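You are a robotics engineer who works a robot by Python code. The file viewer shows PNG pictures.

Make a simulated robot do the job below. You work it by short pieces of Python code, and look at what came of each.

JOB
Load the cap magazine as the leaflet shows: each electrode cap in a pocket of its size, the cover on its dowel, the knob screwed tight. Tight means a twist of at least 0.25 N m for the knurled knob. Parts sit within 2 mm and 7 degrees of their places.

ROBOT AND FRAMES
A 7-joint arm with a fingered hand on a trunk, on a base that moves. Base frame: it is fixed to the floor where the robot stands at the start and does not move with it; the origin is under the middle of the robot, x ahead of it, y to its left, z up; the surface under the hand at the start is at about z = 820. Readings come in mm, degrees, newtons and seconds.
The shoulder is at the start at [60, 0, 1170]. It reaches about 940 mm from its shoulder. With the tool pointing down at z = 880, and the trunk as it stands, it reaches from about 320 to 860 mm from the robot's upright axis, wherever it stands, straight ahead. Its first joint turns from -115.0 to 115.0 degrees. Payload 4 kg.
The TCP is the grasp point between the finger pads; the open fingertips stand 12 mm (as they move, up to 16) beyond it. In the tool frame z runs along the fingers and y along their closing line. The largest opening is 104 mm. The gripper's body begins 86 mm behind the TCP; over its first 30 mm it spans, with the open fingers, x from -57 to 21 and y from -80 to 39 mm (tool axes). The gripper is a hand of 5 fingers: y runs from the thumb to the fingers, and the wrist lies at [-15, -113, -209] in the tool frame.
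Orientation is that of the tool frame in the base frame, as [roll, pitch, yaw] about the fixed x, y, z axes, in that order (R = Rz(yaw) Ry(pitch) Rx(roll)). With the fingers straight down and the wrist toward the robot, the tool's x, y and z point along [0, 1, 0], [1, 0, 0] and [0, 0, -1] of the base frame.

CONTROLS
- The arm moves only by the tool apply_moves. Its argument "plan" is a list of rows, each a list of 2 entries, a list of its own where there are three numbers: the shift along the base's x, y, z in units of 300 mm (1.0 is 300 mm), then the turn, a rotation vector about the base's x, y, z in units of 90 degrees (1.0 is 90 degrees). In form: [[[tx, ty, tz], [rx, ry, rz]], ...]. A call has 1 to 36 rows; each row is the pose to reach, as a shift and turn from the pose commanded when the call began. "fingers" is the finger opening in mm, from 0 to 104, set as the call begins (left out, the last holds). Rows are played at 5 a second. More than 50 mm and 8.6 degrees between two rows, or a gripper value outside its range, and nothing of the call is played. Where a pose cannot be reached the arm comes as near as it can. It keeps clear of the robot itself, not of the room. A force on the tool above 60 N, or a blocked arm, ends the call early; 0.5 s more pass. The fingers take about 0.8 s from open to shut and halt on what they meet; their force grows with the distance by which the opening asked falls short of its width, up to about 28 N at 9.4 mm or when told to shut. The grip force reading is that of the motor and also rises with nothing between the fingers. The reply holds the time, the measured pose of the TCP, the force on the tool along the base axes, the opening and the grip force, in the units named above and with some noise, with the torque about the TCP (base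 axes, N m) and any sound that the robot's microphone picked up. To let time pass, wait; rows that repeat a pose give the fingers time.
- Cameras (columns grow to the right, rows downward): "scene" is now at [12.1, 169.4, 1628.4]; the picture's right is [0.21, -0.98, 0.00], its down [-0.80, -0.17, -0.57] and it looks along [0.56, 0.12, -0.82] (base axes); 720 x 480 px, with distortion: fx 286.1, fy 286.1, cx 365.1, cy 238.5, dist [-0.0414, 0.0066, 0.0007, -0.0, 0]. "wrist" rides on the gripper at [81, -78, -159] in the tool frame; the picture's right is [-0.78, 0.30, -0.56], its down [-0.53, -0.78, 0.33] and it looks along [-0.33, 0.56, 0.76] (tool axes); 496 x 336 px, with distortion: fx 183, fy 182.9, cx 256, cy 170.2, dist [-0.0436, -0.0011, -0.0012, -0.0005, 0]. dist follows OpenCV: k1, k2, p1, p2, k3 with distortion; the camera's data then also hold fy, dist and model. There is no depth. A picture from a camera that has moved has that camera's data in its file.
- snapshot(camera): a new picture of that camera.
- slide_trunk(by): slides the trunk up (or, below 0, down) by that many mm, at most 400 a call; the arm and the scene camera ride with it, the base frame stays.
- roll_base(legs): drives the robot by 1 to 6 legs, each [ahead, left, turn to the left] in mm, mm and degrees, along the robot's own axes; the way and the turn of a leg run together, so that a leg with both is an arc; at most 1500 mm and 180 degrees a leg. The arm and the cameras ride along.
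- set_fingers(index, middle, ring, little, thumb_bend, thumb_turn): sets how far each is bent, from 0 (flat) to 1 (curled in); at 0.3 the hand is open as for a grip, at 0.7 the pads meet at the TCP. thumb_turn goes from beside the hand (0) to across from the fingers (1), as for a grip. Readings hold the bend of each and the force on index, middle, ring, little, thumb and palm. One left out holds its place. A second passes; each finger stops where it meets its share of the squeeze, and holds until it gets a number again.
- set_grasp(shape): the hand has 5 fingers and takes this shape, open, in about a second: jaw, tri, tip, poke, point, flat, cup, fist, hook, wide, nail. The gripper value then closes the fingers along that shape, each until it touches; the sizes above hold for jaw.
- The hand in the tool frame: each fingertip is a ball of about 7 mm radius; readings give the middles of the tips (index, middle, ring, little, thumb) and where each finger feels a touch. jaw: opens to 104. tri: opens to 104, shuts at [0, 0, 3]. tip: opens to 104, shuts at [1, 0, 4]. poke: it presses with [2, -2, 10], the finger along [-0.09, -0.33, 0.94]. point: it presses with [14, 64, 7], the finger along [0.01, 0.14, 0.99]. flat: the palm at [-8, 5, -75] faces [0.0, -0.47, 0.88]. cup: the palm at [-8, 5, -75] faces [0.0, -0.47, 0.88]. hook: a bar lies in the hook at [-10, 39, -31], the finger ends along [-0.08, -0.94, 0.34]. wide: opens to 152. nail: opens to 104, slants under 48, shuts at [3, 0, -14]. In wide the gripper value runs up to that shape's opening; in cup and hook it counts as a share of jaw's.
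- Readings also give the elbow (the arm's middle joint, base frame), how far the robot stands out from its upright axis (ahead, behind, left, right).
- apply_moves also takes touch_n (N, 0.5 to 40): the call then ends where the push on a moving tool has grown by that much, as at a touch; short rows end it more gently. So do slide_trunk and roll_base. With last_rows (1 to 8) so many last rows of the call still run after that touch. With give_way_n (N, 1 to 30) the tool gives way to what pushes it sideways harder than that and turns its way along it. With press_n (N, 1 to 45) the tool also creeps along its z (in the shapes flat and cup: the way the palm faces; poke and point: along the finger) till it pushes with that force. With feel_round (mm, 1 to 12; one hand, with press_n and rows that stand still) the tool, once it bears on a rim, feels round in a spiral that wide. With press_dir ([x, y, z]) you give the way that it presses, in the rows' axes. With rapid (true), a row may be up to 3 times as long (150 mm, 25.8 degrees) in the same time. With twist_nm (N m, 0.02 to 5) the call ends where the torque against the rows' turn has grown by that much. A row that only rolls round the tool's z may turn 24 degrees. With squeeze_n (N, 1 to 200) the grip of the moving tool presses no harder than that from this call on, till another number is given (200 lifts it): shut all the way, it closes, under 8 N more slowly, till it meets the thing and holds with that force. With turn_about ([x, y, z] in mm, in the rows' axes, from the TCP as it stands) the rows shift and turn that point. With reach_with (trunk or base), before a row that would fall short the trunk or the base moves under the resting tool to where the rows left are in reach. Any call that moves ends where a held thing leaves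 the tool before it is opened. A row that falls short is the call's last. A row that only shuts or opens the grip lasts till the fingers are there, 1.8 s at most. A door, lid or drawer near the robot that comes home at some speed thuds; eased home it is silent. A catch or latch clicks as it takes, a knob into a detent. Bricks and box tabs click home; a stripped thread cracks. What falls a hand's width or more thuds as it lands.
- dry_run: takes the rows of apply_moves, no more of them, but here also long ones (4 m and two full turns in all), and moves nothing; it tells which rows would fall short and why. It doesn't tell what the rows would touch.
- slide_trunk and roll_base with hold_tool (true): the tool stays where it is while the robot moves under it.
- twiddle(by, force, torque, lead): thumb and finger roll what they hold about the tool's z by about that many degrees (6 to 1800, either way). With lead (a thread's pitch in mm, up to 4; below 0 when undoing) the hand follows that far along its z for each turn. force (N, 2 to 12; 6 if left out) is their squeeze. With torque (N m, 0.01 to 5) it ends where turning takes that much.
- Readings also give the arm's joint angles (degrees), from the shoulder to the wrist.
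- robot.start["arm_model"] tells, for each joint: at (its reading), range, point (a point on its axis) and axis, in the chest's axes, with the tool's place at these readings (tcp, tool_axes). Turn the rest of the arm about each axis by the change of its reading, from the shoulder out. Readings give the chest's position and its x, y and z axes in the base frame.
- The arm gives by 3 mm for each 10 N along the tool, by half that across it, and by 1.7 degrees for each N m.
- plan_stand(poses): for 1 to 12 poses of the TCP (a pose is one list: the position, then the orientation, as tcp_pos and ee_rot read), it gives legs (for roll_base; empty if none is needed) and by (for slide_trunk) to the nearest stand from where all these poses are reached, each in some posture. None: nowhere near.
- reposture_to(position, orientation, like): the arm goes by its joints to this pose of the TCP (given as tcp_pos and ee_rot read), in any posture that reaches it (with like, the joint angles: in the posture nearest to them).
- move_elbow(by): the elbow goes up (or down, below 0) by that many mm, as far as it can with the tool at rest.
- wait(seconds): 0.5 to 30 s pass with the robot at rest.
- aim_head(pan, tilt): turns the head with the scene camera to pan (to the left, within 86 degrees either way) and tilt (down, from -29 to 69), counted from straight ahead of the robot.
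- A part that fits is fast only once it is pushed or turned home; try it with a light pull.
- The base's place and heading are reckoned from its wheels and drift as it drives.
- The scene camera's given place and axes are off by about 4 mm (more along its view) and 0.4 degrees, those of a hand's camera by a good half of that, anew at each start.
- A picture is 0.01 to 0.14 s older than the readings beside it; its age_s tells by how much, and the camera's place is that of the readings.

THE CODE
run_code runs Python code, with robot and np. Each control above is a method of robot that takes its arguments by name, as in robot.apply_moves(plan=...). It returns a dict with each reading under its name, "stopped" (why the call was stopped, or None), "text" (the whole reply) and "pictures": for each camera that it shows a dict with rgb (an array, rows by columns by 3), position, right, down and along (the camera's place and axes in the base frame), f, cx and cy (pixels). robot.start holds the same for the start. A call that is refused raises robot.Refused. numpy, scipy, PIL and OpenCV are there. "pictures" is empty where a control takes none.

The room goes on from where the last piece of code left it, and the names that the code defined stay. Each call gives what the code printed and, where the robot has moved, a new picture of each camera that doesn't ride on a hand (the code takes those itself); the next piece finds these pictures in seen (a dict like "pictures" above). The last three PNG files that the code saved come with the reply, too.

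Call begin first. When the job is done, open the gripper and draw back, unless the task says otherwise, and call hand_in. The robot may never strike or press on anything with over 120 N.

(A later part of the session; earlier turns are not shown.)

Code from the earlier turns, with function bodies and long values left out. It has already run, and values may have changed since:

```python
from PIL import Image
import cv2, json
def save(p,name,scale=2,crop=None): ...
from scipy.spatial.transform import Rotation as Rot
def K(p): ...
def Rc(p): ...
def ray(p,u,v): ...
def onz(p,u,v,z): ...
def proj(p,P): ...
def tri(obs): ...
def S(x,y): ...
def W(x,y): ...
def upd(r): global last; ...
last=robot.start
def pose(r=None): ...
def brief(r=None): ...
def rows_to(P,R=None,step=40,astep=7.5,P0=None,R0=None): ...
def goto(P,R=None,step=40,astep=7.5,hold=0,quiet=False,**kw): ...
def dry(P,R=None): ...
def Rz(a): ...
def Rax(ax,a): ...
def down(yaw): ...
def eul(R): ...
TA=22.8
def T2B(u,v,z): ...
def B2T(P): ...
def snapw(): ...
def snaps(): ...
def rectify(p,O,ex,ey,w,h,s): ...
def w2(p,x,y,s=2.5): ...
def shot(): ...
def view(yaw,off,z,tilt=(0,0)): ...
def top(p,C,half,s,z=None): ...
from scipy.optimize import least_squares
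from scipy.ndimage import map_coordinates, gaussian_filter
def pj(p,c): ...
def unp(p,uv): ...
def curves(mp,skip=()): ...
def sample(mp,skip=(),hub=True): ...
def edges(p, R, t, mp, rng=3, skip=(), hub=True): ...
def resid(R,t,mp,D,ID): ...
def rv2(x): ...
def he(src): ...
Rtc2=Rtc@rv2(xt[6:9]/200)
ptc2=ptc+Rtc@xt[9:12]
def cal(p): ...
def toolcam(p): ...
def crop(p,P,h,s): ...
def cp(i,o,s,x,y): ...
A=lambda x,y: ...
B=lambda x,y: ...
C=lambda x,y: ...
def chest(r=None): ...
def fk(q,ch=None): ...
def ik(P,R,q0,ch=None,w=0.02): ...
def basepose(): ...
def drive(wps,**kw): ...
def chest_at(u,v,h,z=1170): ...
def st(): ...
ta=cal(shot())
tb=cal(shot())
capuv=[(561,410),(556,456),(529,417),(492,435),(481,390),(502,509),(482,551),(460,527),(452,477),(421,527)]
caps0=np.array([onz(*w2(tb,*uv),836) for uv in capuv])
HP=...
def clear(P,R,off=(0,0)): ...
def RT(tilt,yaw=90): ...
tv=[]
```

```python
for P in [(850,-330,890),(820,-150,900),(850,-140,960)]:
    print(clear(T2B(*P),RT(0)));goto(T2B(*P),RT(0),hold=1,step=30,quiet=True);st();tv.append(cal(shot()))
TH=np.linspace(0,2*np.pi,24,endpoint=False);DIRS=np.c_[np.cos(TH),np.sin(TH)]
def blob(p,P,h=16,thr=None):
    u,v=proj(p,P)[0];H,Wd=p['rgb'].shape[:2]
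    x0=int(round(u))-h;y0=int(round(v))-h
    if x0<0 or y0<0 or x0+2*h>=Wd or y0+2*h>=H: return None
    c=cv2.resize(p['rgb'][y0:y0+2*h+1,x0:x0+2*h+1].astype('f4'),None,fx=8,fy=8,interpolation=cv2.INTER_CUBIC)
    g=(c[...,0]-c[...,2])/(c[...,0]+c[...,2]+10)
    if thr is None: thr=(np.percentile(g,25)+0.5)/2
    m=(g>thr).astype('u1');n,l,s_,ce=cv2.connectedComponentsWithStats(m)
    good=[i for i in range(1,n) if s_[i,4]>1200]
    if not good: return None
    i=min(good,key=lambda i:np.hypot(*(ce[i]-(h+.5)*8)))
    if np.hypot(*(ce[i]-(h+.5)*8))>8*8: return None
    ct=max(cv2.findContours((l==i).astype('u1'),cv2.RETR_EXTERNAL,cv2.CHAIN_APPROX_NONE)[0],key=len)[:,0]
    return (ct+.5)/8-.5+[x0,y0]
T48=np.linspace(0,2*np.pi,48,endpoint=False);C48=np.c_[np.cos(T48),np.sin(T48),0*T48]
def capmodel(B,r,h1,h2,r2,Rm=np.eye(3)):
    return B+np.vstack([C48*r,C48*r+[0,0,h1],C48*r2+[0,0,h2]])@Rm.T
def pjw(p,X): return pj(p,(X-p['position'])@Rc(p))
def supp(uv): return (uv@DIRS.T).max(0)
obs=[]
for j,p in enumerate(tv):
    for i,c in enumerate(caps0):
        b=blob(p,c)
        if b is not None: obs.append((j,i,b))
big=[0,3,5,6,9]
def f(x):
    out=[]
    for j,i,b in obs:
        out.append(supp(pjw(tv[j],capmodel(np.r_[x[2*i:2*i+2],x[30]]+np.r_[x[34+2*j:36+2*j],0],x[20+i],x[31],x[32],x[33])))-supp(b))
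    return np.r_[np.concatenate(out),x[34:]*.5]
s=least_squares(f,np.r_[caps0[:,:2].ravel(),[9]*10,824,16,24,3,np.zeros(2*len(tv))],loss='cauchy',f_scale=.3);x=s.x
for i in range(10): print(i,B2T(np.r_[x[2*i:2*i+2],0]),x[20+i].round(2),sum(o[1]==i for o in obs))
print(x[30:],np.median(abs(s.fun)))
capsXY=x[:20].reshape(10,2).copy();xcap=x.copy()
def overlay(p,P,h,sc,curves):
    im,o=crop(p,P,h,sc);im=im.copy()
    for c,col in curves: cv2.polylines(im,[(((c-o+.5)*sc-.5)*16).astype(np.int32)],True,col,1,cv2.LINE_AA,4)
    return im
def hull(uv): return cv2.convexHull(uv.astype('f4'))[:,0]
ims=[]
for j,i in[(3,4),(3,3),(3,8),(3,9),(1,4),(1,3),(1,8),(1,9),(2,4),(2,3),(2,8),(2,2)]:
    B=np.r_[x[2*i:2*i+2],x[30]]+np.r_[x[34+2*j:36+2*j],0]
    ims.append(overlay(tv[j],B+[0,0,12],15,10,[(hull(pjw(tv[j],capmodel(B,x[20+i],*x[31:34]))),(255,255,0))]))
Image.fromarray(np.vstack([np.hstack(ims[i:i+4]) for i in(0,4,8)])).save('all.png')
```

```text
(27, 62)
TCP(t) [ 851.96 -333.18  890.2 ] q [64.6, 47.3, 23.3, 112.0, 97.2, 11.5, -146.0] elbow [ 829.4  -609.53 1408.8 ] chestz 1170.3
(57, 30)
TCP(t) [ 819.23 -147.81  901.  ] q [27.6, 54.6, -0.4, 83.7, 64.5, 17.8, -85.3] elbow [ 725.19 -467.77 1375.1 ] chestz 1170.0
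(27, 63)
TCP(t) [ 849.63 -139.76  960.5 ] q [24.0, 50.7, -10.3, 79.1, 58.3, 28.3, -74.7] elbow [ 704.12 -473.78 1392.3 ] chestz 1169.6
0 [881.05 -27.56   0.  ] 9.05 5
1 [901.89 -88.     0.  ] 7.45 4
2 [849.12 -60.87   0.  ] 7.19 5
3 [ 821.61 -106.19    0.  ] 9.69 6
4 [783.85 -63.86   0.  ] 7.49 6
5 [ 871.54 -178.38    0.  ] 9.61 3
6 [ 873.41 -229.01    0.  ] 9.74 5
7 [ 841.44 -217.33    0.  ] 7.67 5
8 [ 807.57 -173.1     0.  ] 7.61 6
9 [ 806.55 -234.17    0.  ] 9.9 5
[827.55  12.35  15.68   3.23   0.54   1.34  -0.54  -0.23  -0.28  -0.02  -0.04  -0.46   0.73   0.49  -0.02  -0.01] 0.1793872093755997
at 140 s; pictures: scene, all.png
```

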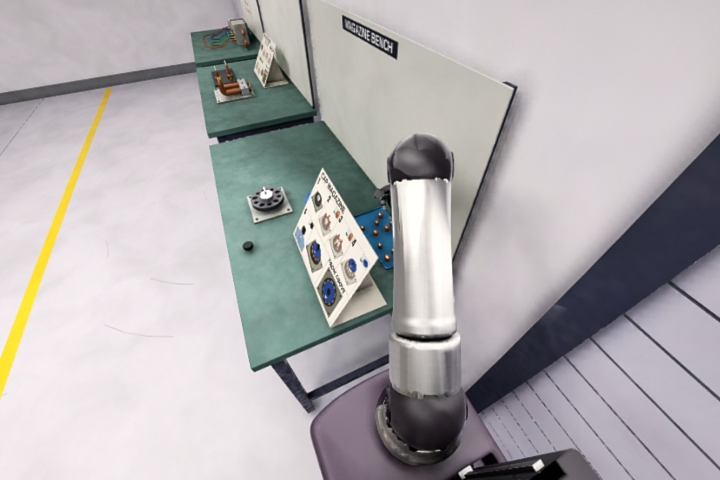

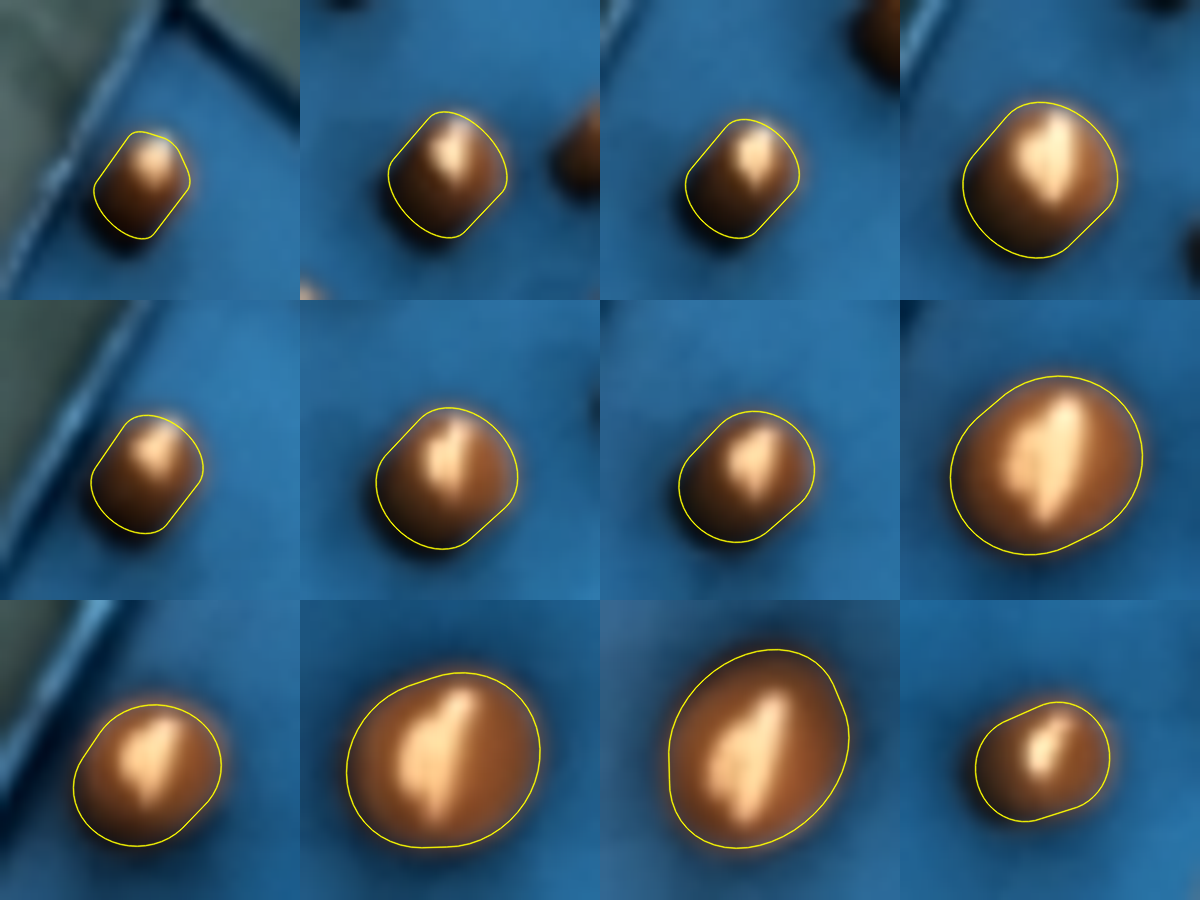

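```python
def blob(p,P,h=16,mode='blue',frac=.45):
    u,v=proj(p,P)[0];H,Wd=p['rgb'].shape[:2]
    x0=int(round(u))-h;y0=int(round(v))-h
    if x0<0 or y0<0 or x0+2*h>=Wd or y0+2*h>=H: return None
    c=cv2.resize(p['rgb'][y0:y0+2*h+1,x0:x0+2*h+1].astype('f4'),None,fx=8,fy=8,interpolation=cv2.INTER_CUBIC)
    g=c[...,2]-.8*c[...,0] if mode=='blue' else c[...,1]-.95*c[...,0]
    cop=(c[...,0]-c[...,2])/(c[...,0]+c[...,2]+10)>.15
    n,l,s_,ce=cv2.connectedComponentsWithStats(cop.astype('u1'))
    good=[i for i in range(1,n) if s_[i,4]>800]
    if not good: return None
    i=min(good,key=lambda i:np.hypot(*(ce[i]-(h+.5)*8)))
    if np.hypot(*(ce[i]-(h+.5)*8))>9*8: return None
    cx,cy=ce[i];A=np.linspace(0,2*np.pi,72,endpoint=False);rr=np.arange(0,h*8.)
    X=cx+np.cos(A)[:,None]*rr;Y=cy+np.sin(A)[:,None]*rr
    G=map_coordinates(g,[Y,X],order=1,mode='nearest');Mk=map_coordinates(cv2.fillConvexPoly(np.zeros(l.shape,'f4'),cv2.convexHull(np.argwhere(l==i)[:,::-1].astype('i4')),1),[Y,X],order=0)
    out=[]
    for a in range(72):
        r0=int(Mk[a].sum());lo=max(r0-8,2);hi=min(r0+20,len(rr)-6)
        if hi<=lo: continue
        dd=G[a,lo+2:hi+2]-G[a,lo-2:hi-2];k=lo+dd.argmax();out.append([X[a,k],Y[a,k]])
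    return (np.array(out)+.5)/8-.5+[x0,y0]
obs=[]
for j,p in enumerate(tv):
    for i,c in enumerate(caps0):
        b=blob(p,c)
        if b is not None: obs.append((j,i,b))
s=least_squares(f,xcap,loss='cauchy',f_scale=.3);x=s.x
for i in range(10): print(i,B2T(np.r_[x[2*i:2*i+2],0]),x[20+i].round(2),sum(o[1]==i for o in obs))
print(x[30:],np.median(abs(s.fun)));capsXY=x[:20].reshape(10,2).copy();xcap=x.copy()
ims=[]
for j,i in[(3,4),(3,3),(3,8),(3,9),(1,4),(1,3),(1,8),(1,9)]:
    B=np.r_[x[2*i:2*i+2],x[30]]+np.r_[x[34+2*j:36+2*j],0]
    ims.append(overlay(tv[j],B+[0,0,12],15,10,[(hull(pjw(tv[j],capmodel(B,x[20+i],*x[31:34]))),(255,255,0))]))
Image.fromarray(np.vstack([np.hstack(ims[i:i+4]) for i in(0,4)])).save('all.png')
goto(T2B(852,-135,870),RT(0),hold=1,step=25,fingers=12)
goto(T2B(852,-135,845),RT(0),hold=1,step=10)
r=goto(T2B(852,-135,828),RT(0),step=1,touch_n=2);print(r['text'])
upd(robot.wait(seconds=.5));brief()
goto(T2B(852,-135,880),RT(0),hold=1,step=15)
```

```text
0 [881.5  -26.32   0.  ] 9.9 5
1 [901.72 -86.97   0.  ] 8.0 4
2 [849.24 -60.17   0.  ] 8.02 5
3 [ 821.76 -105.56    0.  ] 10.05 6
4 [784.13 -62.75   0.  ] 7.89 6
5 [ 871.76 -178.      0.  ] 10.02 3
6 [ 873.78 -228.81    0.  ] 10.02 5
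7 [ 841.53 -217.19    0.  ] 7.96 5
8 [ 807.66 -172.81    0.  ] 7.95 6
9 [ 806.78 -234.      0.  ] 10.01 5
[822.43  16.48  18.57  -6.67   0.35   1.28  -0.53  -0.19  -0.16  -0.35  -0.21   0.17   0.86   0.35   0.09  -0.25] 0.16088194219240393
t 141.1 stop None pos [839.2, 206.8, 870.1] rot [179.7, -0.3, -157.6] F [0.0, 0.1, 0.7] T [0.02, 0.02, -0.02] w 12.5 gf 0.0 ff [0.1, 0.0, 0.0, 0.0, 0.0, 0.1]
t 142.1 stop None pos [835.6, 207.6, 844.6] rot [-179.9, 0.1, -157.1] F [-0.2, -0.2, 0.4] T [0.02, -0.01, 0.01] w 13.3 gf 0.1 ff [0.1, 0.0, 0.0, 0.0, 0.0, 0.0]
t 144.9 stop stopped in row 12: the force on the tool changed by as much as was asked; the commanded pose now lies on the row's line, as far along as the tool got pos [838.5, 204.6, 837.5] rot [-179.9, 0.2, -157.1] F [0.8, -0.5, 1.7] T [0.0, -0.01, 0.0] w 8.7 gf 0.1 ff [1.1, 0.0, 0.1, 0.0, 0.7, 0.0]
time_s: 144.9
tcp_pos: [838.5, 204.6, 837.5]
ee_rot: [-179.9, 0.2, -157.1]
contact_force: [0.8, -0.5, 1.7]
torque: [0.0, -0.01, 0.0]
grip_width: 8.7
gripper_force: 0.1
shape: tip
bend: [0.65, 0.93, 0.95, 0.96, 0.67, 1.0]
finger forces: [1.1, 0.0, 0.1, 0.0, 0.7, 0.0]
fingertips: [[0.2, 12.2, 3.9], [-7.9, -4.2, -46.6], [-25.6, -6.9, -54.0], [-36.2, -8.2, -61.4], [1.1, -13.9, 3.6]]
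touch: [[3.9, 15.3, 12.6], -, -, -, [4.9, -17.8, 13.1]]
joint angles: [31.2, 65.6, 1.1, 74.4, 67.7, 17.7, -92.0]
elbow: [872.3, -118.7, 1315.2]
joints allow a turn about the tool's z of: [140.0, -80.0]
trunk travel left (down, up): [-751.0, 239.0]
robot x, y, heading: [858.9, -493.9, 114.0]
stands out: [686.0, 276.0, 276.0, 327.0]
chest position: [856.9, -487.4, 1169.7]
chest axes: [[-0.4044, 0.9146, -0.0017], [-0.9146, -0.4044, 0.0004], [-0.0003, 0.0017, 1.0]]
head pan, tilt: [-25.1, 48.1]
stopped in row 12: the force on the tool changed by as much as was asked; the commanded pose now lies on the row's line, as far along as the tool got
t 145.5 stop None pos [838.2, 204.6, 837.4] rot [-179.9, 0.2, -157.1] F [0.1, -0.1, 1.8] T [0.01, 0.0, 0.01] w 12.7 gf 0.1 ff [1.1, 0.0, 0.0, 0.1, 0.1, 0.1]
t 146.5 stop None pos [838.3, 204.5, 878.0] rot [-180.0, -0.2, -157.1] F [0.3, 0.0, -1.5] T [0.0, 0.0, 0.02] w 12.7 gf 0.1 ff [0.0, 0.0, 0.1, 0.1, 0.0, 0.0]
at 146 s; pictures: scene, all.png
```

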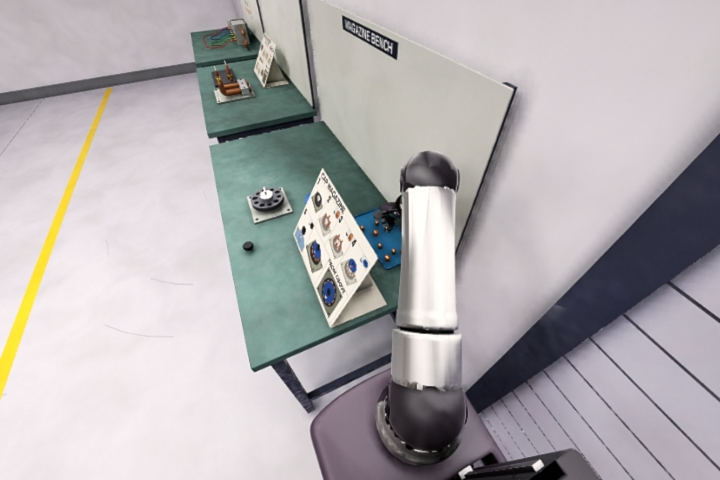

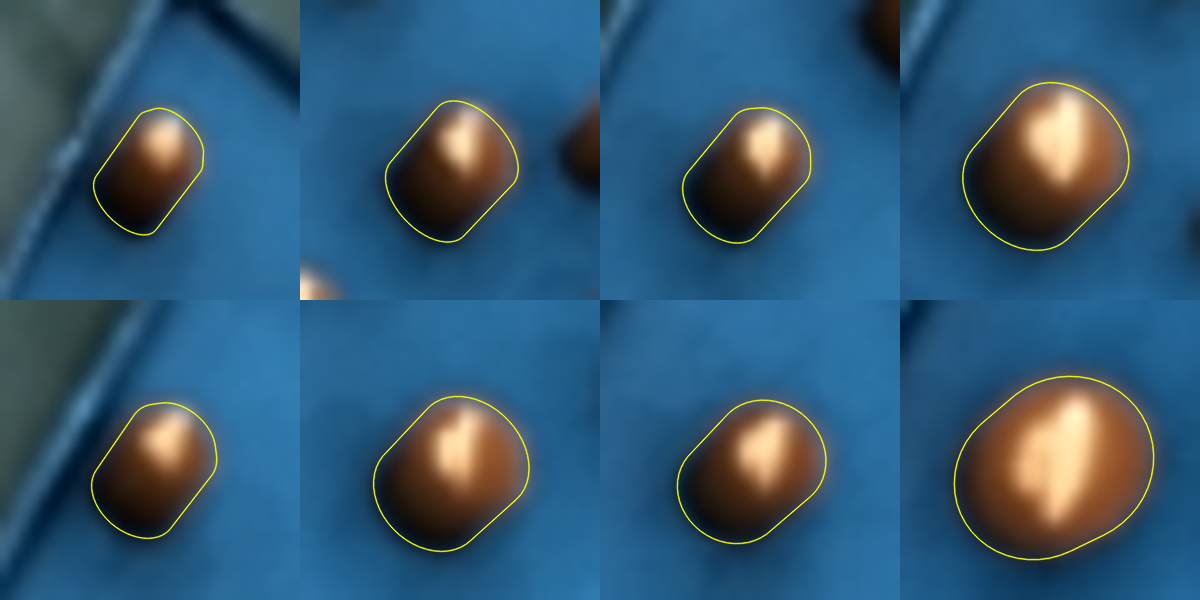

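```python
CAPR=[10 if i in big else 8 for i in range(10)]
def look():
    p=cal(shot());p['Rt']=Rc(p)@Rtc2.T;p['Pt']=p['position']-p['Rt']@ptc2;return p
def fitcap(p,xy,r,zb,mode='blue'):
    b=blob(p,np.r_[xy,zb+10],mode=mode,h=18)
    if b is None: return None,9
    sb=supp(b)
    s=least_squares(lambda x:supp(pjw(p,capmodel(np.r_[x,zb],r,16.5,21,3)))-sb,xy,loss='cauchy',f_scale=.25)
    return s.x,np.median(abs(s.fun))
def rel(d,rv=(0,0,0),step=10,hold=1,quiet=True,astep=7.5,**kw):
    d=np.array(d,float);rv=np.array(rv,float);n=int(max(1,np.ceil(np.linalg.norm(d)/step),np.ceil(np.linalg.norm(rv)/astep)))
    rows=[[list(d*(i+1)/n/300),list(rv*(i+1)/n/90)] for i in range(n)];rows+=[rows[-1]]*hold
    r=upd(robot.apply_moves(plan=rows,**kw))
    if not quiet or r['stopped']: brief()
    return r
def grip(w,n=3,**kw): return upd(robot.apply_moves(plan=[[[0,0,0],[0,0,0]]]*n,fingers=w,**kw))
GP=np.array([0.3,-0.4,3.5])
def show(p,xy,r,zb,h=30,sc=8):
    B=np.r_[xy,zb];return overlay(p,B+[0,0,14],h,sc,[(hull(pjw(p,capmodel(B,r,16.5,21,3))),(255,255,0))])
def servo(xy,r,zb,zg,R,mode='blue',tol=.6,n=3):
    # bring the pinch point over the cap, at height zg (kinematic)
    for k in range(n):
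        p=look();c,e=fitcap(p,xy,r,zb,mode);g=p['Pt']+p['Rt']@GP
        d=np.r_[c-g[:2],zg-g[2]];rv=Rot.from_matrix(R@p['Rt'].T).as_rotvec(degrees=True)
        print('  servo',B2T(d),'fit',round(e,2),'cap moved',B2T(np.r_[c-xy,0])[:2],'rv',rv)
        assert e<.6 and np.linalg.norm(c-xy)<8
        if np.linalg.norm(d[:2])<tol and abs(d[2])<1 or k==n-1: break
        rel(d,rv if np.linalg.norm(rv)>.7 else (0,0,0))
    return p,c,d
i=9;R=RT(0);xy=capsXY[i]
goto(np.r_[xy,890],R,step=25,hold=1,fingers=38,quiet=True)
goto(np.r_[xy,862],R,step=15,hold=1,quiet=True)
p1,c,d=servo(xy,CAPR[i],822.4,858,R)
Image.fromarray(show(p1,c,CAPR[i],822.4)).save('w.png');st()
```

```text
servo [-0.16  1.73  1.38] fit 0.15 cap moved [0.17 0.56] rv [-0.01 -0.18 -0.09]
  servo [-0.57 -0.89  0.84] fit 0.1 cap moved [-0.46 -0.14] rv [ 0.01 -0.13 -0.07]
  servo [-0.08  0.38 -0.23] fit 0.13 cap moved [0.69 0.47] rv [ 0.04 -0.18 -0.06]
TCP(t) [ 807.81 -234.35  862.5 ] q [63.6, 63.1, 42.1, 100.4, 68.4, -10.2, -119.7] elbow [ 876.12 -578.4  1330.  ] chestz 1169.2
at 152 s; pictures: scene, w.png
```

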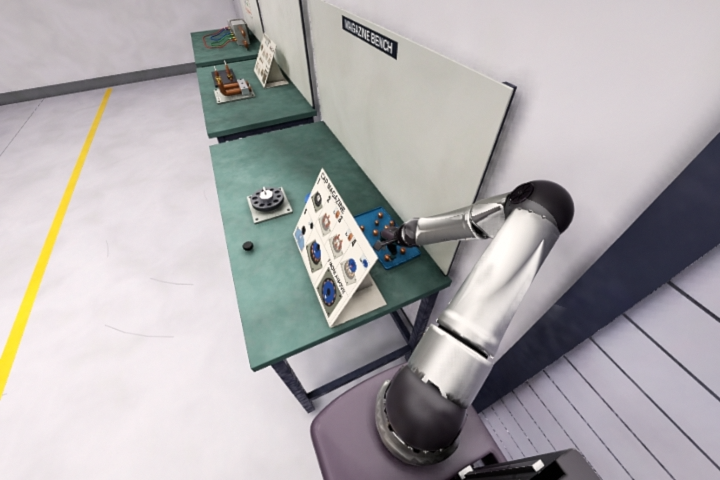

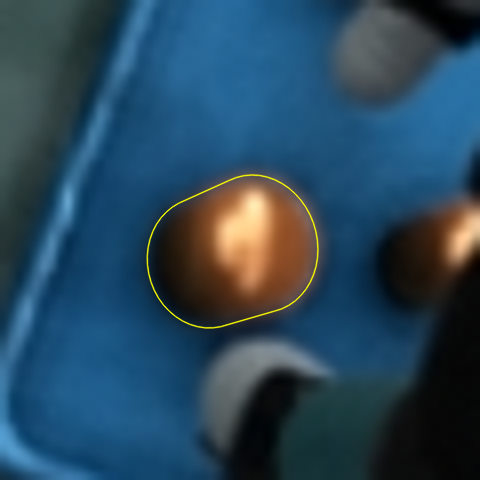

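```python
rel([0,0,20]);upd(robot.move_elbow(by=50));st();rel([0,0,-20]);st()
p1,c,d=servo(xy,CAPR[i],822.4,858,R)
r=rel([d[0],d[1],d[2]-21],step=6,touch_n=3);brief();st()
p2=look();c2,e=fitcap(p2,c,10,822.4);print(p2['Rt'].T@(np.r_[c2,837]-p2['Pt']),e)
Image.fromarray(show(p2,c2,CAPR[i],822.4)).save('w.png')
```

```text
TCP(t) [ 806.17 -234.64  882.  ] q [54.6, 54.2, 29.8, 101.5, 15.2, -1.4, -56.6] elbow [ 826.82 -556.59 1375.6 ] chestz 1170.8
TCP(t) [ 807.06 -234.58  861.6 ] q [55.3, 57.6, 30.4, 100.6, 13.9, -3.2, -57.3] elbow [ 840.03 -550.97 1360.  ] chestz 1170.8
  servo [ 0.11  1.4  -0.51] fit 0.18 cap moved [-0.2   0.62] rv [-0.05 -0.15 -0.04]
  servo [0.82 0.28 0.18] fit 0.12 cap moved [1.05 0.99] rv [-0.03 -0.17 -0.03]
  servo [-0.04 -0.22 -1.09] fit 0.08 cap moved [1.  0.8] rv [-0.05 -0.13 -0.  ]
t 161.3 stop None pos [833.6, 97.2, 839.3] rot [179.9, -0.1, -157.3] F [0.7, -0.3, -0.5] T [-0.01, 0.01, 0.01] w 36.7 gf 0.1 ff [0.0, 0.0, 0.1, 0.0, 0.1, 0.0]
TCP(t) [ 806.13 -233.43  839.3 ] q [55.3, 61.3, 30.5, 99.2, 12.5, -5.1, -57.8] elbow [ 849.32 -544.36 1340.  ] chestz 1170.8
[ 0.09 -0.6   2.56] 0.25223650253411734
at 162 s; pictures: scene, w.png
```

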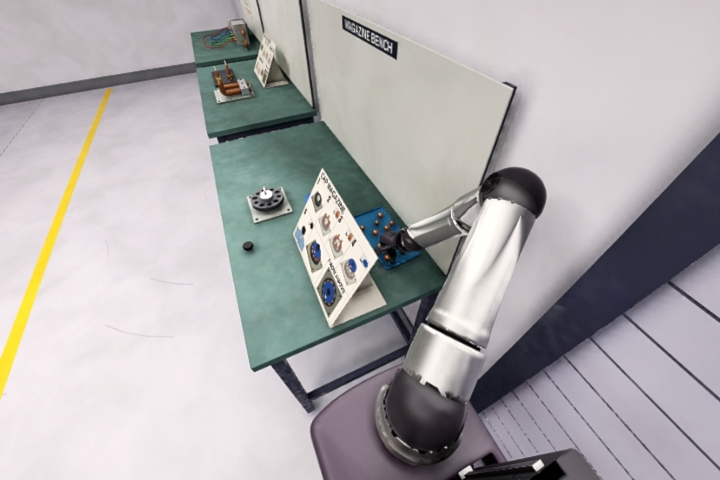

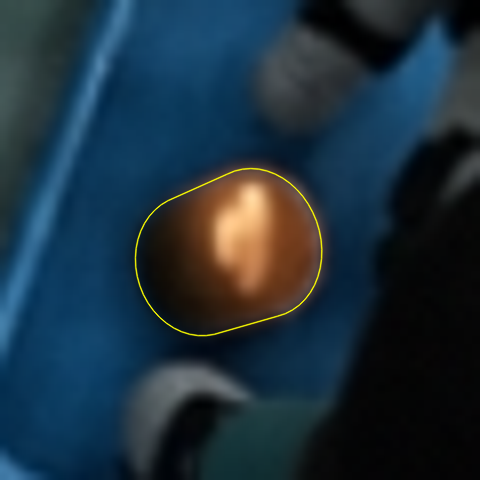

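```python
r=grip(0,n=4,squeeze_n=6);brief();print(r['fingertips'],r.get('touch'))
p3=look()
rel([0,0,25],step=5);brief();print(last['fingertips'],last.get('touch'))
p4=look()
def toolcrop(p,h=30,sc=8,curves=()):
    return overlay(toolcam(p),[0,0,4],h,sc,curves)
Image.fromarray(np.hstack([toolcrop(p2),toolcrop(p3),toolcrop(p4)])).save('w.png')
```

```text
t 164.2 stop None pos [833.9, 97.3, 839.2] rot [179.9, -0.1, -157.3] F [0.0, -0.2, 0.7] T [0.01, 0.0, -0.01] w 18.1 gf 6.0 ff [5.1, 0.0, 0.0, 0.0, 5.1, 0.0]
[[0.6, 14.3, 3.4], [-7.4, -4.3, -55.3], [-24.5, -6.5, -62.9], [-36.0, -7.3, -68.4], [0.9, -16.0, 3.5]] [[0.3, 9.4, 3.3], None, None, None, [0.7, -9.2, 3.1]]
t 166.2 stop None pos [834.5, 98.3, 863.7] rot [179.9, -0.1, -157.3] F [-0.2, -0.1, -1.0] T [0.02, -0.01, 0.01] w 17.8 gf 5.3 ff [4.8, 0.1, 0.0, 0.1, 4.8, 0.0]
[[-0.3, 13.5, 2.9], [-8.8, -3.2, -57.7], [-24.9, -4.7, -65.6], [-36.8, -4.8, -70.9], [0.9, -16.0, 3.5]] [[0.4, 8.6, 4.0], None, None, None, [1.0, -9.7, 3.2]]
at 167 s; pictures: scene, w.png
```

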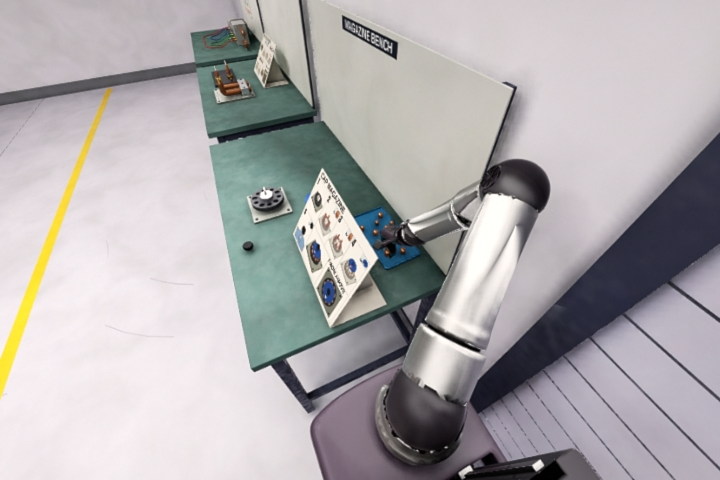

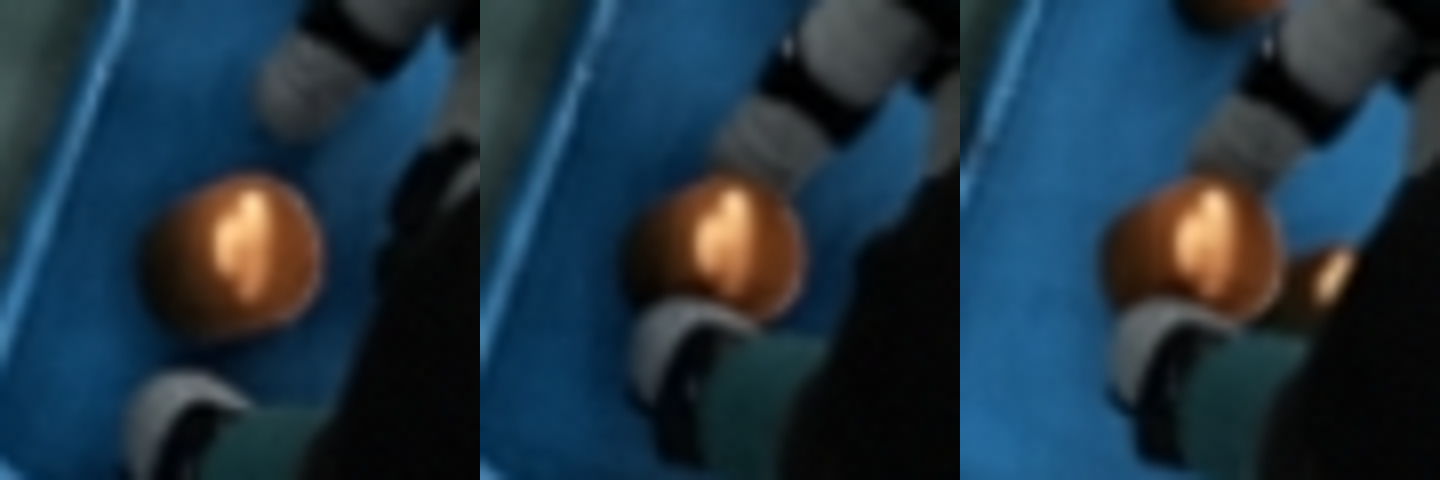

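```python
def chk(r):
    if r['stopped']: raise RuntimeError(r['stopped'])
def path(wps,step=30,astep=6,**kw):
    P0,R0=pose();rows=[];Pp,Rp=P0,R0
    for P,R in wps:
        d=P-Pp;rv=Rot.from_matrix(R@Rp.T).as_rotvec(degrees=True);n=int(max(1,np.ceil(np.linalg.norm(d)/step),np.ceil(np.linalg.norm(rv)/astep)))
        for k in range(1,n+1):
            rows.append([list((Pp+d*k/n-P0)/300),list(Rot.from_matrix(Rot.from_rotvec(rv*k/n,degrees=True).as_matrix()@Rp@R0.T).as_rotvec(degrees=True)/90)])
        Pp,Rp=P,R
    rows.append(rows[-1]);assert len(rows)<=36,len(rows)
    r=upd(robot.apply_moves(plan=rows,**kw));chk(r);return r
path([(T2B(815,-225,900),RT(0)),(T2B(825,-200,1150),RT(0))]);st()
path([(T2B(450,-200,1150),RT(0))]);st();brief()
path([(T2B(450,-50,870),RT(0))]);st();brief()
p5=look()
goto(T2B(450,-50,843),RT(0),step=8,hold=1)
r=rel([0,0,-12],step=1,touch_n=1.5);print(r.get('touch'))
p6=look();brief()
Image.fromarray(np.hstack([toolcrop(p4),toolcrop(p5),toolcrop(p6)])).save('w.png')
```

```text
TCP(t) [ 823.09 -201.07 1150.5 ] q [44.4, 25.8, 17.8, 86.4, 16.1, 37.1, -39.5] elbow [ 702.65 -614.83 1484.2 ] chestz 1170.6
TCP(t) [ 453.06 -198.04 1149.7 ] q [-14.2, 18.5, 3.2, 95.2, -22.5, 32.7, 33.3] elbow [ 572.01 -615.67 1499.8 ] chestz 1168.7
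t 173.5 stop None pos [494.4, -7.0, 1149.7] rot [-179.9, 0.5, -157.3] F [0.7, 0.7, -0.1] T [0.04, 0.0, 0.01] w 16.8 gf 5.7 ff [5.3, 0.0, 0.1, 0.0, 5.2, 0.0]
TCP(t) [451.13 -49.6  871.5 ] q [-14.3, 64.7, -3.8, 68.1, -25.7, 12.4, 38.4] elbow [ 515.56 -418.38 1319.5 ] chestz 1169.2
t 176.2 stop None pos [435.1, 129.1, 871.5] rot [-180.0, 0.0, -157.3] F [-0.3, 0.7, -0.2] T [-0.02, -0.02, -0.01] w 16.8 gf 5.8 ff [5.3, 0.0, 0.0, 0.0, 5.4, 0.0]
t 178.1 stop None pos [432.2, 127.1, 842.7] rot [180.0, -0.1, -156.8] F [0.6, -0.4, -0.1] T [0.0, 0.01, 0.01] w 17.9 gf 6.2 ff [5.3, 0.1, 0.0, 0.0, 5.3, 0.0]
t 180.4 stop stopped in row 9: the force on the tool changed by as much as was asked; the commanded pose now lies on the row's line, as far along as the tool got pos [432.0, 126.3, 835.0] rot [180.0, -0.1, -156.7] F [0.0, 0.2, -0.2] T [0.03, -0.01, -0.02] w 18.3 gf 6.3 ff [5.6, 0.0, 0.1, 0.0, 5.5, 0.0]
[[-0.5, 9.4, 3.8], None, None, None, [0.7, -10.1, 2.1]]
t 181.0 stop None pos [431.8, 125.8, 835.1] rot [180.0, -0.1, -156.7] F [-0.5, -0.4, 0.3] T [-0.02, 0.01, -0.02] w 18.3 gf 6.6 ff [5.5, 0.0, 0.1, 0.0, 5.4, 0.0]
at 181 s; pictures: scene, w.png
```

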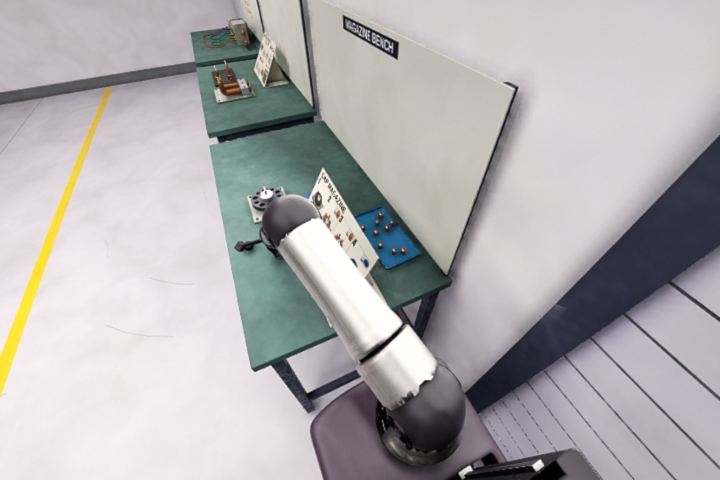

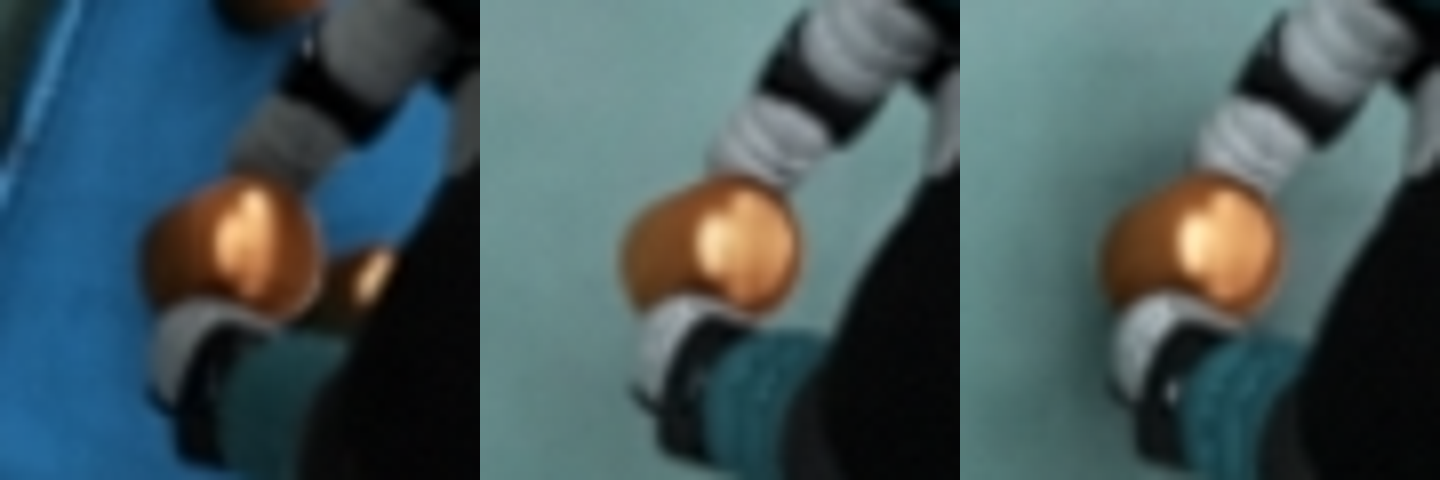

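```python
grip(26,n=3);grip(38,n=2);p7=look();rel([0,0,30],step=8);p8=look()
c,e=fitcap(p8,p6['Pt'][:2],10,819,'green');print(B2T(np.r_[c,0]),e,B2T(p6['Pt']))
staged={9:c}
Image.fromarray(np.hstack([toolcrop(p7),show(p8,c,10,819)])).save('w.png')
```

```text
[447.14 -52.04   0.  ] 0.16442703949104498 [447.33 -50.17 834.95]
at 186 s; pictures: scene, w.png
```

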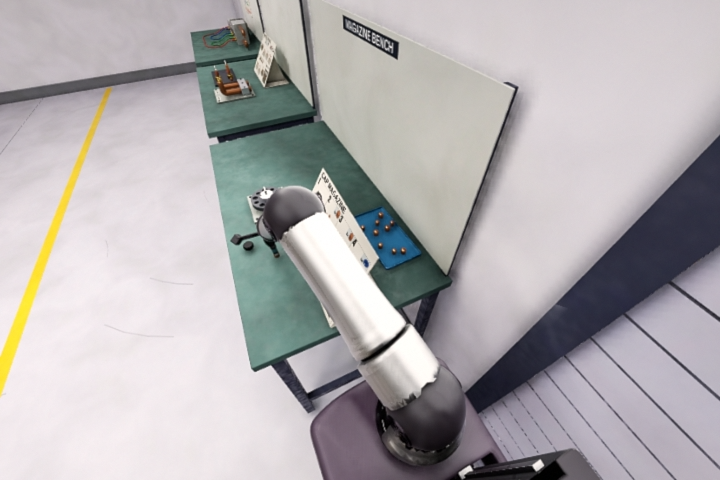

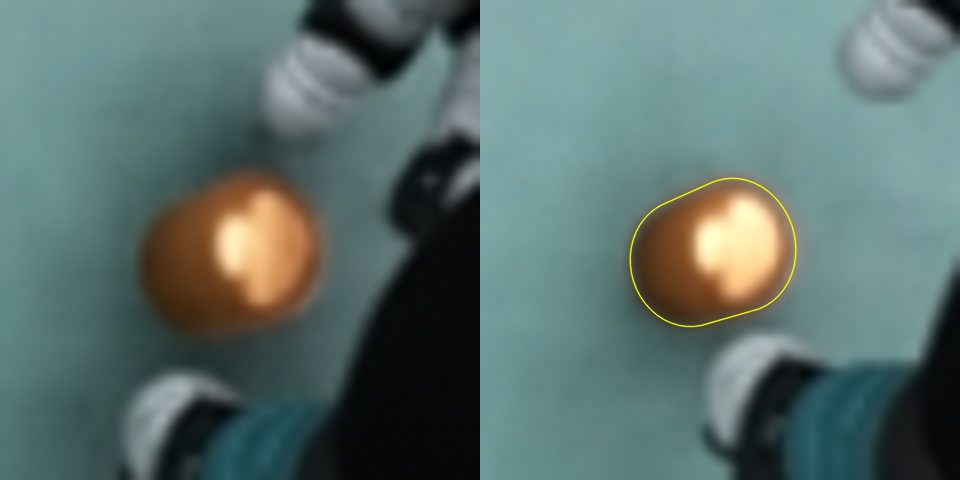

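```python
TILT={0:20,1:26,2:8,3:0,4:-4,5:16,6:16,7:5,8:0,9:0}
SLOT={9:(450,-50),3:(450,-110),0:(450,-170),5:(450,-230),6:(450,-290),8:(380,-80),4:(380,-135),2:(380,-190),7:(380,-245),1:(380,-300)}
def safe(wps):
    Pp,Rp=pose();m=[999,999]
    for P,R in wps:
        rv=Rot.from_matrix(R@Rp.T).as_rotvec()
        for k in np.linspace(0,1,15): m=np.minimum(m,clear(Pp+(P-Pp)*k,rv2(rv*k)@Rp))
        Pp,Rp=P,R
    assert m.min()>=14,m
    return wps
def elb():
    e=B2T(last['elbow'])
    if e[0]>850: print('elbow',e);upd(robot.move_elbow(by=50));st()
def fetch(i):
    R=RT(TILT[i]);xy=capsXY[i];r=CAPR[i];u,v,_=B2T(np.r_[xy,0]);ul=825+TILT[i]*2.6;vl=min(v,-200);op=2*r+17
    P=B2T(pose()[0])
    if P[0]<600:
        path(safe([(T2B(450,min(P[1],-150),1000),RT(0)),(T2B(450,-200,1150),RT(0))]),step=40)
        path(safe([(T2B(ul,vl,1150),R)]),step=40,fingers=op)
    path(safe([(T2B(ul,(vl+v)/2,950),R),(np.r_[xy,885]-R@GP,R)]));elb()
    path(safe([(np.r_[xy,859]-R@GP,R)]),step=12);st()
    p1,c,d=servo(xy,r,822.4,858,R,tol=.8)
    rr=rel([d[0],d[1],d[2]-21],step=6,touch_n=3);chk(rr)
    p2=look();c2,e=fitcap(p2,c,r,822.4);g=p2['Pt']+p2['Rt']@GP;d=B2T(np.r_[c2-g[:2],836.8-g[2]]);print('  at grip',d,e)
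    if abs(d[0])>1.2 or abs(d[1])>2 or abs(d[2])>1.5:
        assert np.linalg.norm(d)<5;rel(T2B(*d))
    rr=grip(0,n=4,squeeze_n=6);zg=pose()[0][2];print('  grip',rr['grip_width'],rr.get('touch'),zg)
    assert abs(rr['grip_width']-(2*r-2))<3.5
    chk(rel([0,0,30],step=6));p4=look();assert last['finger forces'][0]>3
    return dict(zg=zg,ims=[toolcrop(p2,30,5),toolcrop(p4,30,5)])
def stage(i,h):
    R=RT(TILT[i]);r=CAPR[i];P=B2T(pose()[0]);ul=825+TILT[i]*2.6;su,sv=SLOT[i]
    path(safe([(T2B(P[0],P[1],890),R),(T2B(ul,(P[1]+min(P[1],-200))/2,960),R),(T2B(ul,-200,1150),R)]))
    path(safe([(T2B(450,-200,1150),R)]))
    path(safe([(T2B(su,sv,880),R)]));assert last['finger forces'][0]>3
    path([(T2B(su,sv,h['zg']+4),R)],step=10)
    for k in range(3):
        z0=pose()[0][2];rr=rel([0,0,h['zg']-9-z0],step=1,touch_n=1.5,hold=0);z=pose()[0][2]
        if z<h['zg']-2.3: break
    print('  put',z-h['zg']);assert rr['stopped']
    grip(2*r+6,n=3);grip(2*r+17,n=2);g=pose()[0]+R@GP;rel([0,0,32],step=8);p8=look()
    c,e=fitcap(p8,g[:2],r,819,'green');print('  staged',i,B2T(np.r_[c,0]),e);staged[i]=c
    return np.hstack(h['ims']+[show(p8,c,r,819,30,5)])
ims=[]
for i in(3,8):
    h=fetch(i);ims.append(stage(i,h))
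Image.fromarray(np.vstack(ims)).save('w.png')
```

```text
TCP(t) [ 824.72 -105.86  862.5 ] q [36.4, 65.2, 16.7, 72.1, 18.6, 12.0, -49.7] elbow [ 781.5  -465.19 1319.5 ] chestz 1169.5
  servo [-1.41  0.14 -0.26] fit 0.19 cap moved [ 1.21 -0.25] rv [-0.12 -0.07 -0.09]
  servo [-0.72 -0.57  0.39] fit 0.15 cap moved [ 0.75 -0.06] rv [-0.13 -0.08 -0.11]
  servo [ 1.07  0.1  -0.38] fit 0.14 cap moved [ 0.65 -0.51] rv [-0.09 -0.05 -0.08]
  at grip [0.24 0.73 0.05] 0.14913495670532484
  grip 15.4 [[2.2, 10.0, 3.5], None, None, None, [0.0, -9.2, 2.3]] 841.4
t 218.6 stop stopped in row 14: the force on the tool changed by as much as was asked; the commanded pose now lies on the row's line, as far along as the tool got pos [459.8, 73.4, 836.0] rot [179.8, 0.0, -157.2] F [0.8, -0.4, 0.2] T [-0.02, 0.02, -0.01] w 16.4 gf 5.9 ff [5.5, 0.0, 0.0, 0.0, 5.8, 0.0]
  put -5.399999999999977
  staged 3 [ 450.14 -110.35    0.  ] 0.18794621314820859
TCP(t) [ 808.2  -173.55  862.4 ] q [44.7, 59.9, 23.4, 88.8, 20.1, 2.8, -56.9] elbow [ 806.59 -507.42 1342.6 ] chestz 1170.0
  servo [ 0.35  1.73 -0.29] fit 0.07 cap moved [0.32 0.47] rv [ 0.06  0.21 -0.27]
  servo [-0.84 -0.59  1.14] fit 0.11 cap moved [1.  0.3] rv [ 0.02  0.26 -0.24]
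  servo [ 0.71  0.12 -0.52] fit 0.14 cap moved [0.38 0.14] rv [ 0.04  0.21 -0.28]
  at grip [-0.24  0.92  1.33] 0.18112878249293374
  grip 12.4 [[0.9, 6.9, 3.9], None, None, None, [0.3, -8.7, 2.3]] 838.7
t 255.0 stop stopped in row 10: the force on the tool changed by as much as was asked; the commanded pose now lies on the row's line, as far along as the tool got pos [382.1, 73.6, 835.4] rot [180.0, 0.2, -157.0] F [0.5, 1.1, 1.1] T [0.02, -0.02, 0.0] w 11.6 gf 6.4 ff [6.2, 0.0, 0.1, 0.0, 6.0, 0.0]
  put -3.300000000000068
  staged 8 [379.39 -79.74   0.  ] 0.18866194939604952
at 260 s; pictures: scene, w.png
```

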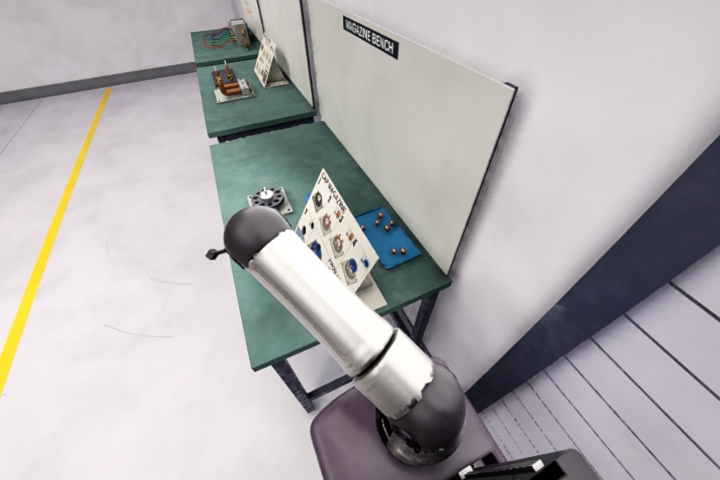

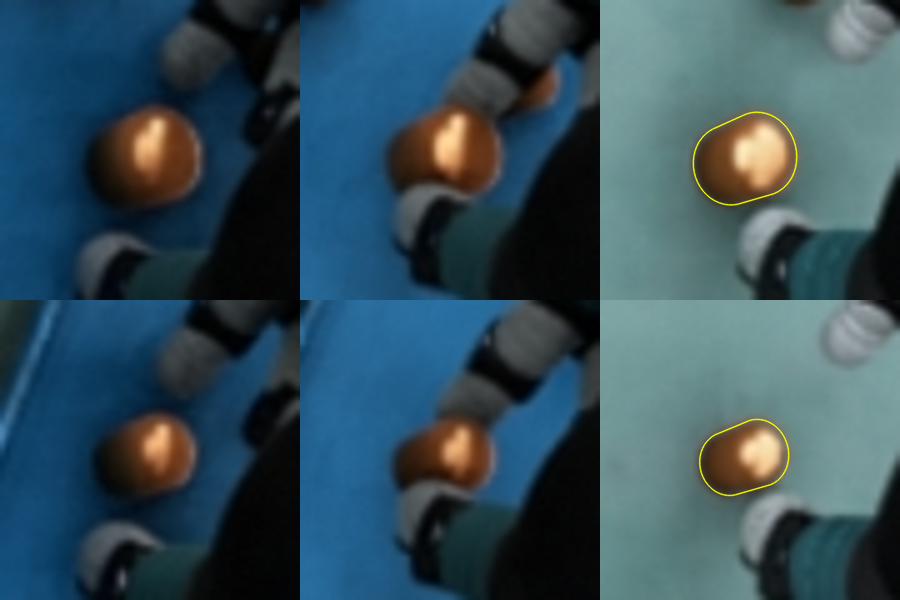

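```python
def fetch(i):
    R=RT(TILT[i]);xy=capsXY[i];r=CAPR[i];u,v,_=B2T(np.r_[xy,0]);ul=825+TILT[i]*2.6;vl=min(v,-200);op=2*r+17
    P=B2T(pose()[0])
    if P[0]<600:
        path(safe([(T2B(450,min(P[1],-150),1000),RT(0)),(T2B(450,-200,1150),RT(0))]),step=40)
        path(safe([(T2B(ul,vl,1150),R)]),step=40,fingers=op)
    path(safe([(T2B(ul,(vl+v)/2,950),R),(np.r_[xy,885]-R@GP,R)]));elb()
    path(safe([(np.r_[xy,859]-R@GP,R)]),step=12);st()
    p1,c,d=servo(xy,r,822.4,858,R,tol=1.2,n=2)
    rr=rel([d[0],d[1],d[2]-21],step=6,touch_n=3);chk(rr)
    p2=look();c2,e=fitcap(p2,c,r,822.4);g=p2['Pt']+p2['Rt']@GP;d=B2T(np.r_[c2-g[:2],836.8-g[2]]);print('  at grip',d,e)
    if abs(d[0])>1.0 or abs(d[1])>2 or abs(d[2])>1.5:
        assert np.linalg.norm(d)<5;rel(T2B(*d)*.8)
    rr=grip(0,n=4,squeeze_n=6);zg=pose()[0][2];print('  grip',rr['grip_width'],rr.get('touch'),zg)
    assert abs(rr['grip_width']-(2*r-3))<4.5
    chk(rel([0,0,30],step=6));p4=look();assert last['finger forces'][0]>3
    return dict(zg=zg,ims=[toolcrop(p2,30,5),toolcrop(p4,30,5)])
ims=[]
for i in(4,2,7):
    h=fetch(i);ims.append(stage(i,h))
Image.fromarray(np.vstack(ims)).save('w.png')
```

```text
Traceback (most recent call last):
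  File "code35", line 21, in <module>
    h=fetch(i);ims.append(stage(i,h))
  File "code35", line 8, in fetch
    path(safe([(T2B(ul,(vl+v)/2,950),R),(np.r_[xy,885]-R@GP,R)]));elb()
         ~~~~^^^^^^^^^^^^^^^^^^^^^^^^^^^^^^^^^^^^^^^^^^^^^^^^^^^
  File "code34", line 10, in safe
    assert m.min()>=14,m
           ^^^^^^^^^^^
AssertionError: [48 11]
at 265 s; pictures: scene
```

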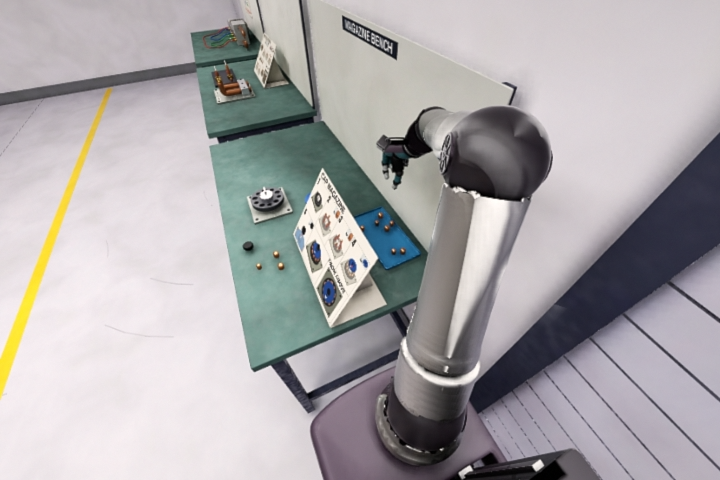

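```python
TILT[4]=-10
ims=[]
for i in(4,2,7):
    h=fetch(i);ims.append(stage(i,h))
Image.fromarray(np.vstack(ims)).save('w.png')
```

```text
TCP(t) [784.32 -61.33 862.8 ] q [32.4, 70.7, 15.6, 60.1, 28.0, 23.0, -50.1] elbow [ 767.77 -442.61 1284.1 ] chestz 1171.4
  servo [ 1.   -2.21 -1.45] fit 0.15 cap moved [-0.03 -0.23] rv [-0.05 -0.19  0.11]
  servo [0.32 0.12 0.6 ] fit 0.14 cap moved [-0.01 -0.28] rv [-0.03 -0.28  0.24]
  at grip [ 0.03 -0.53 -0.8 ] 0.1645945575150165
  grip 14.7 [[1.3, 10.5, 4.2], None, None, None, [0.3, -5.7, 2.8]] 841.4
t 291.8 stop stopped in row 13: the force on the tool changed by as much as was asked; the commanded pose now lies on the row's line, as far along as the tool got pos [402.3, 21.8, 835.2] rot [-179.8, -10.0, -157.3] F [-0.4, -0.4, 0.8] T [0.0, -0.01, 0.01] w 16.1 gf 6.0 ff [4.7, 0.1, 0.0, 0.1, 4.9, 0.1]
  put -6.199999999999932
  staged 4 [ 378.4 -133.5    0. ] 0.13268885589958757
TCP(t) [848.2  -58.78 861.1 ] q [25.4, 69.2, 2.3, 60.3, 25.4, 14.8, -49.5] elbow [ 733.02 -426.7  1294.7 ] chestz 1168.5
  servo [ 1.06 -0.47  0.36] fit 0.11 cap moved [ 0.84 -0.39] rv [-0.14  0.01 -0.19]
  at grip [-0.32  1.46  1.29] 0.2767652833657195
  grip 13.1 [[1.7, 7.1, 3.7], None, None, None, [0.7, -9.0, 2.2]] 839.3
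Traceback (most recent call last):
  File "code36", line 5, in <module>
    h=fetch(i);ims.append(stage(i,h))
                          ~~~~~^^^^^
  File "code34", line 36, in stage
    path(safe([(T2B(su,sv,880),R)]));assert last['finger forces'][0]>3
                                            ^^^^^^^^^^^^^^^^^^^^^^^^^^
AssertionError
at 323 s; pictures: scene
```

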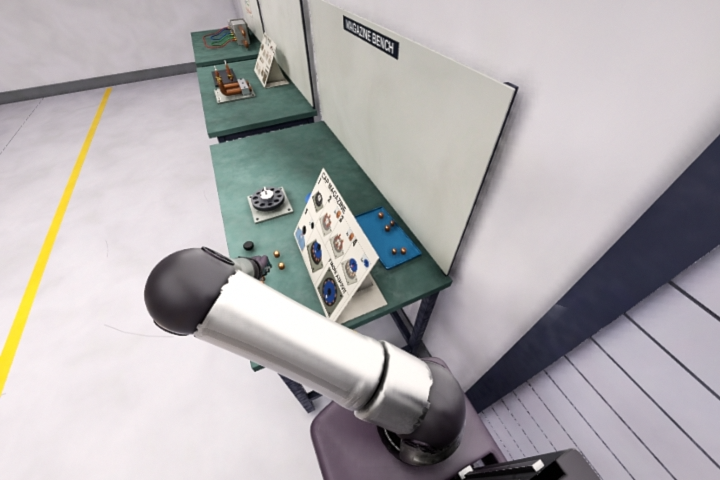

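```python
print(last['text']);p=look();brief();save(p,'w0.png',2.5)
Image.fromarray(np.hstack([h['ims'][1],toolcrop(p,30,5)])).save('w1.png')
```

```text
time_s: 322.7
tcp_pos: [424.8, -29.1, 880.0]
ee_rot: [179.9, 7.8, -156.9]
contact_force: [1.0, -0.7, -0.3]
torque: [0.02, 0.0, 0.01]
grip_width: 13.3
gripper_force: 2.9
shape: tip
bend: [0.65, 0.98, 0.99, 1.0, 0.64, 1.0]
finger forces: [2.1, 0.0, 0.0, 0.0, 2.2, 0.0]
fingertips: [[0.3, 11.9, 4.2], [-7.7, -3.1, -54.1], [-25.1, -5.7, -62.4], [-37.1, -7.0, -67.0], [-0.3, -14.9, 2.6]]
touch: [[2.4, 6.6, 4.2], -, -, -, [1.4, -7.9, 3.5]]
joint angles: [-49.5, 58.1, -30.4, 92.8, -18.9, 6.7, 54.7]
elbow: [550.0, -349.9, 1353.0]
joints allow a turn about the tool's z of: [130.0, -170.0]
trunk travel left (down, up): [-751.0, 239.0]
robot x, y, heading: [858.9, -493.9, 114.0]
stands out: [640.0, 276.0, 297.0, 276.0]
chest position: [855.4, -489.7, 1170.2]
chest axes: [[-0.4045, 0.9146, -0.0016], [-0.9146, -0.4045, -0.0019], [-0.0024, 0.0007, 1.0]]
head pan, tilt: [-25.1, 48.1]
t 323.3 stop None pos [425.1, -29.1, 879.9] rot [179.9, 7.8, -156.9] F [1.2, -0.7, 0.8] T [0.02, 0.01, -0.02] w 13.3 gf 2.9 ff [2.2, 0.0, 0.0, 0.0, 2.2, 0.0]
at 323 s; pictures: scene, w0.png, w1.png
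```

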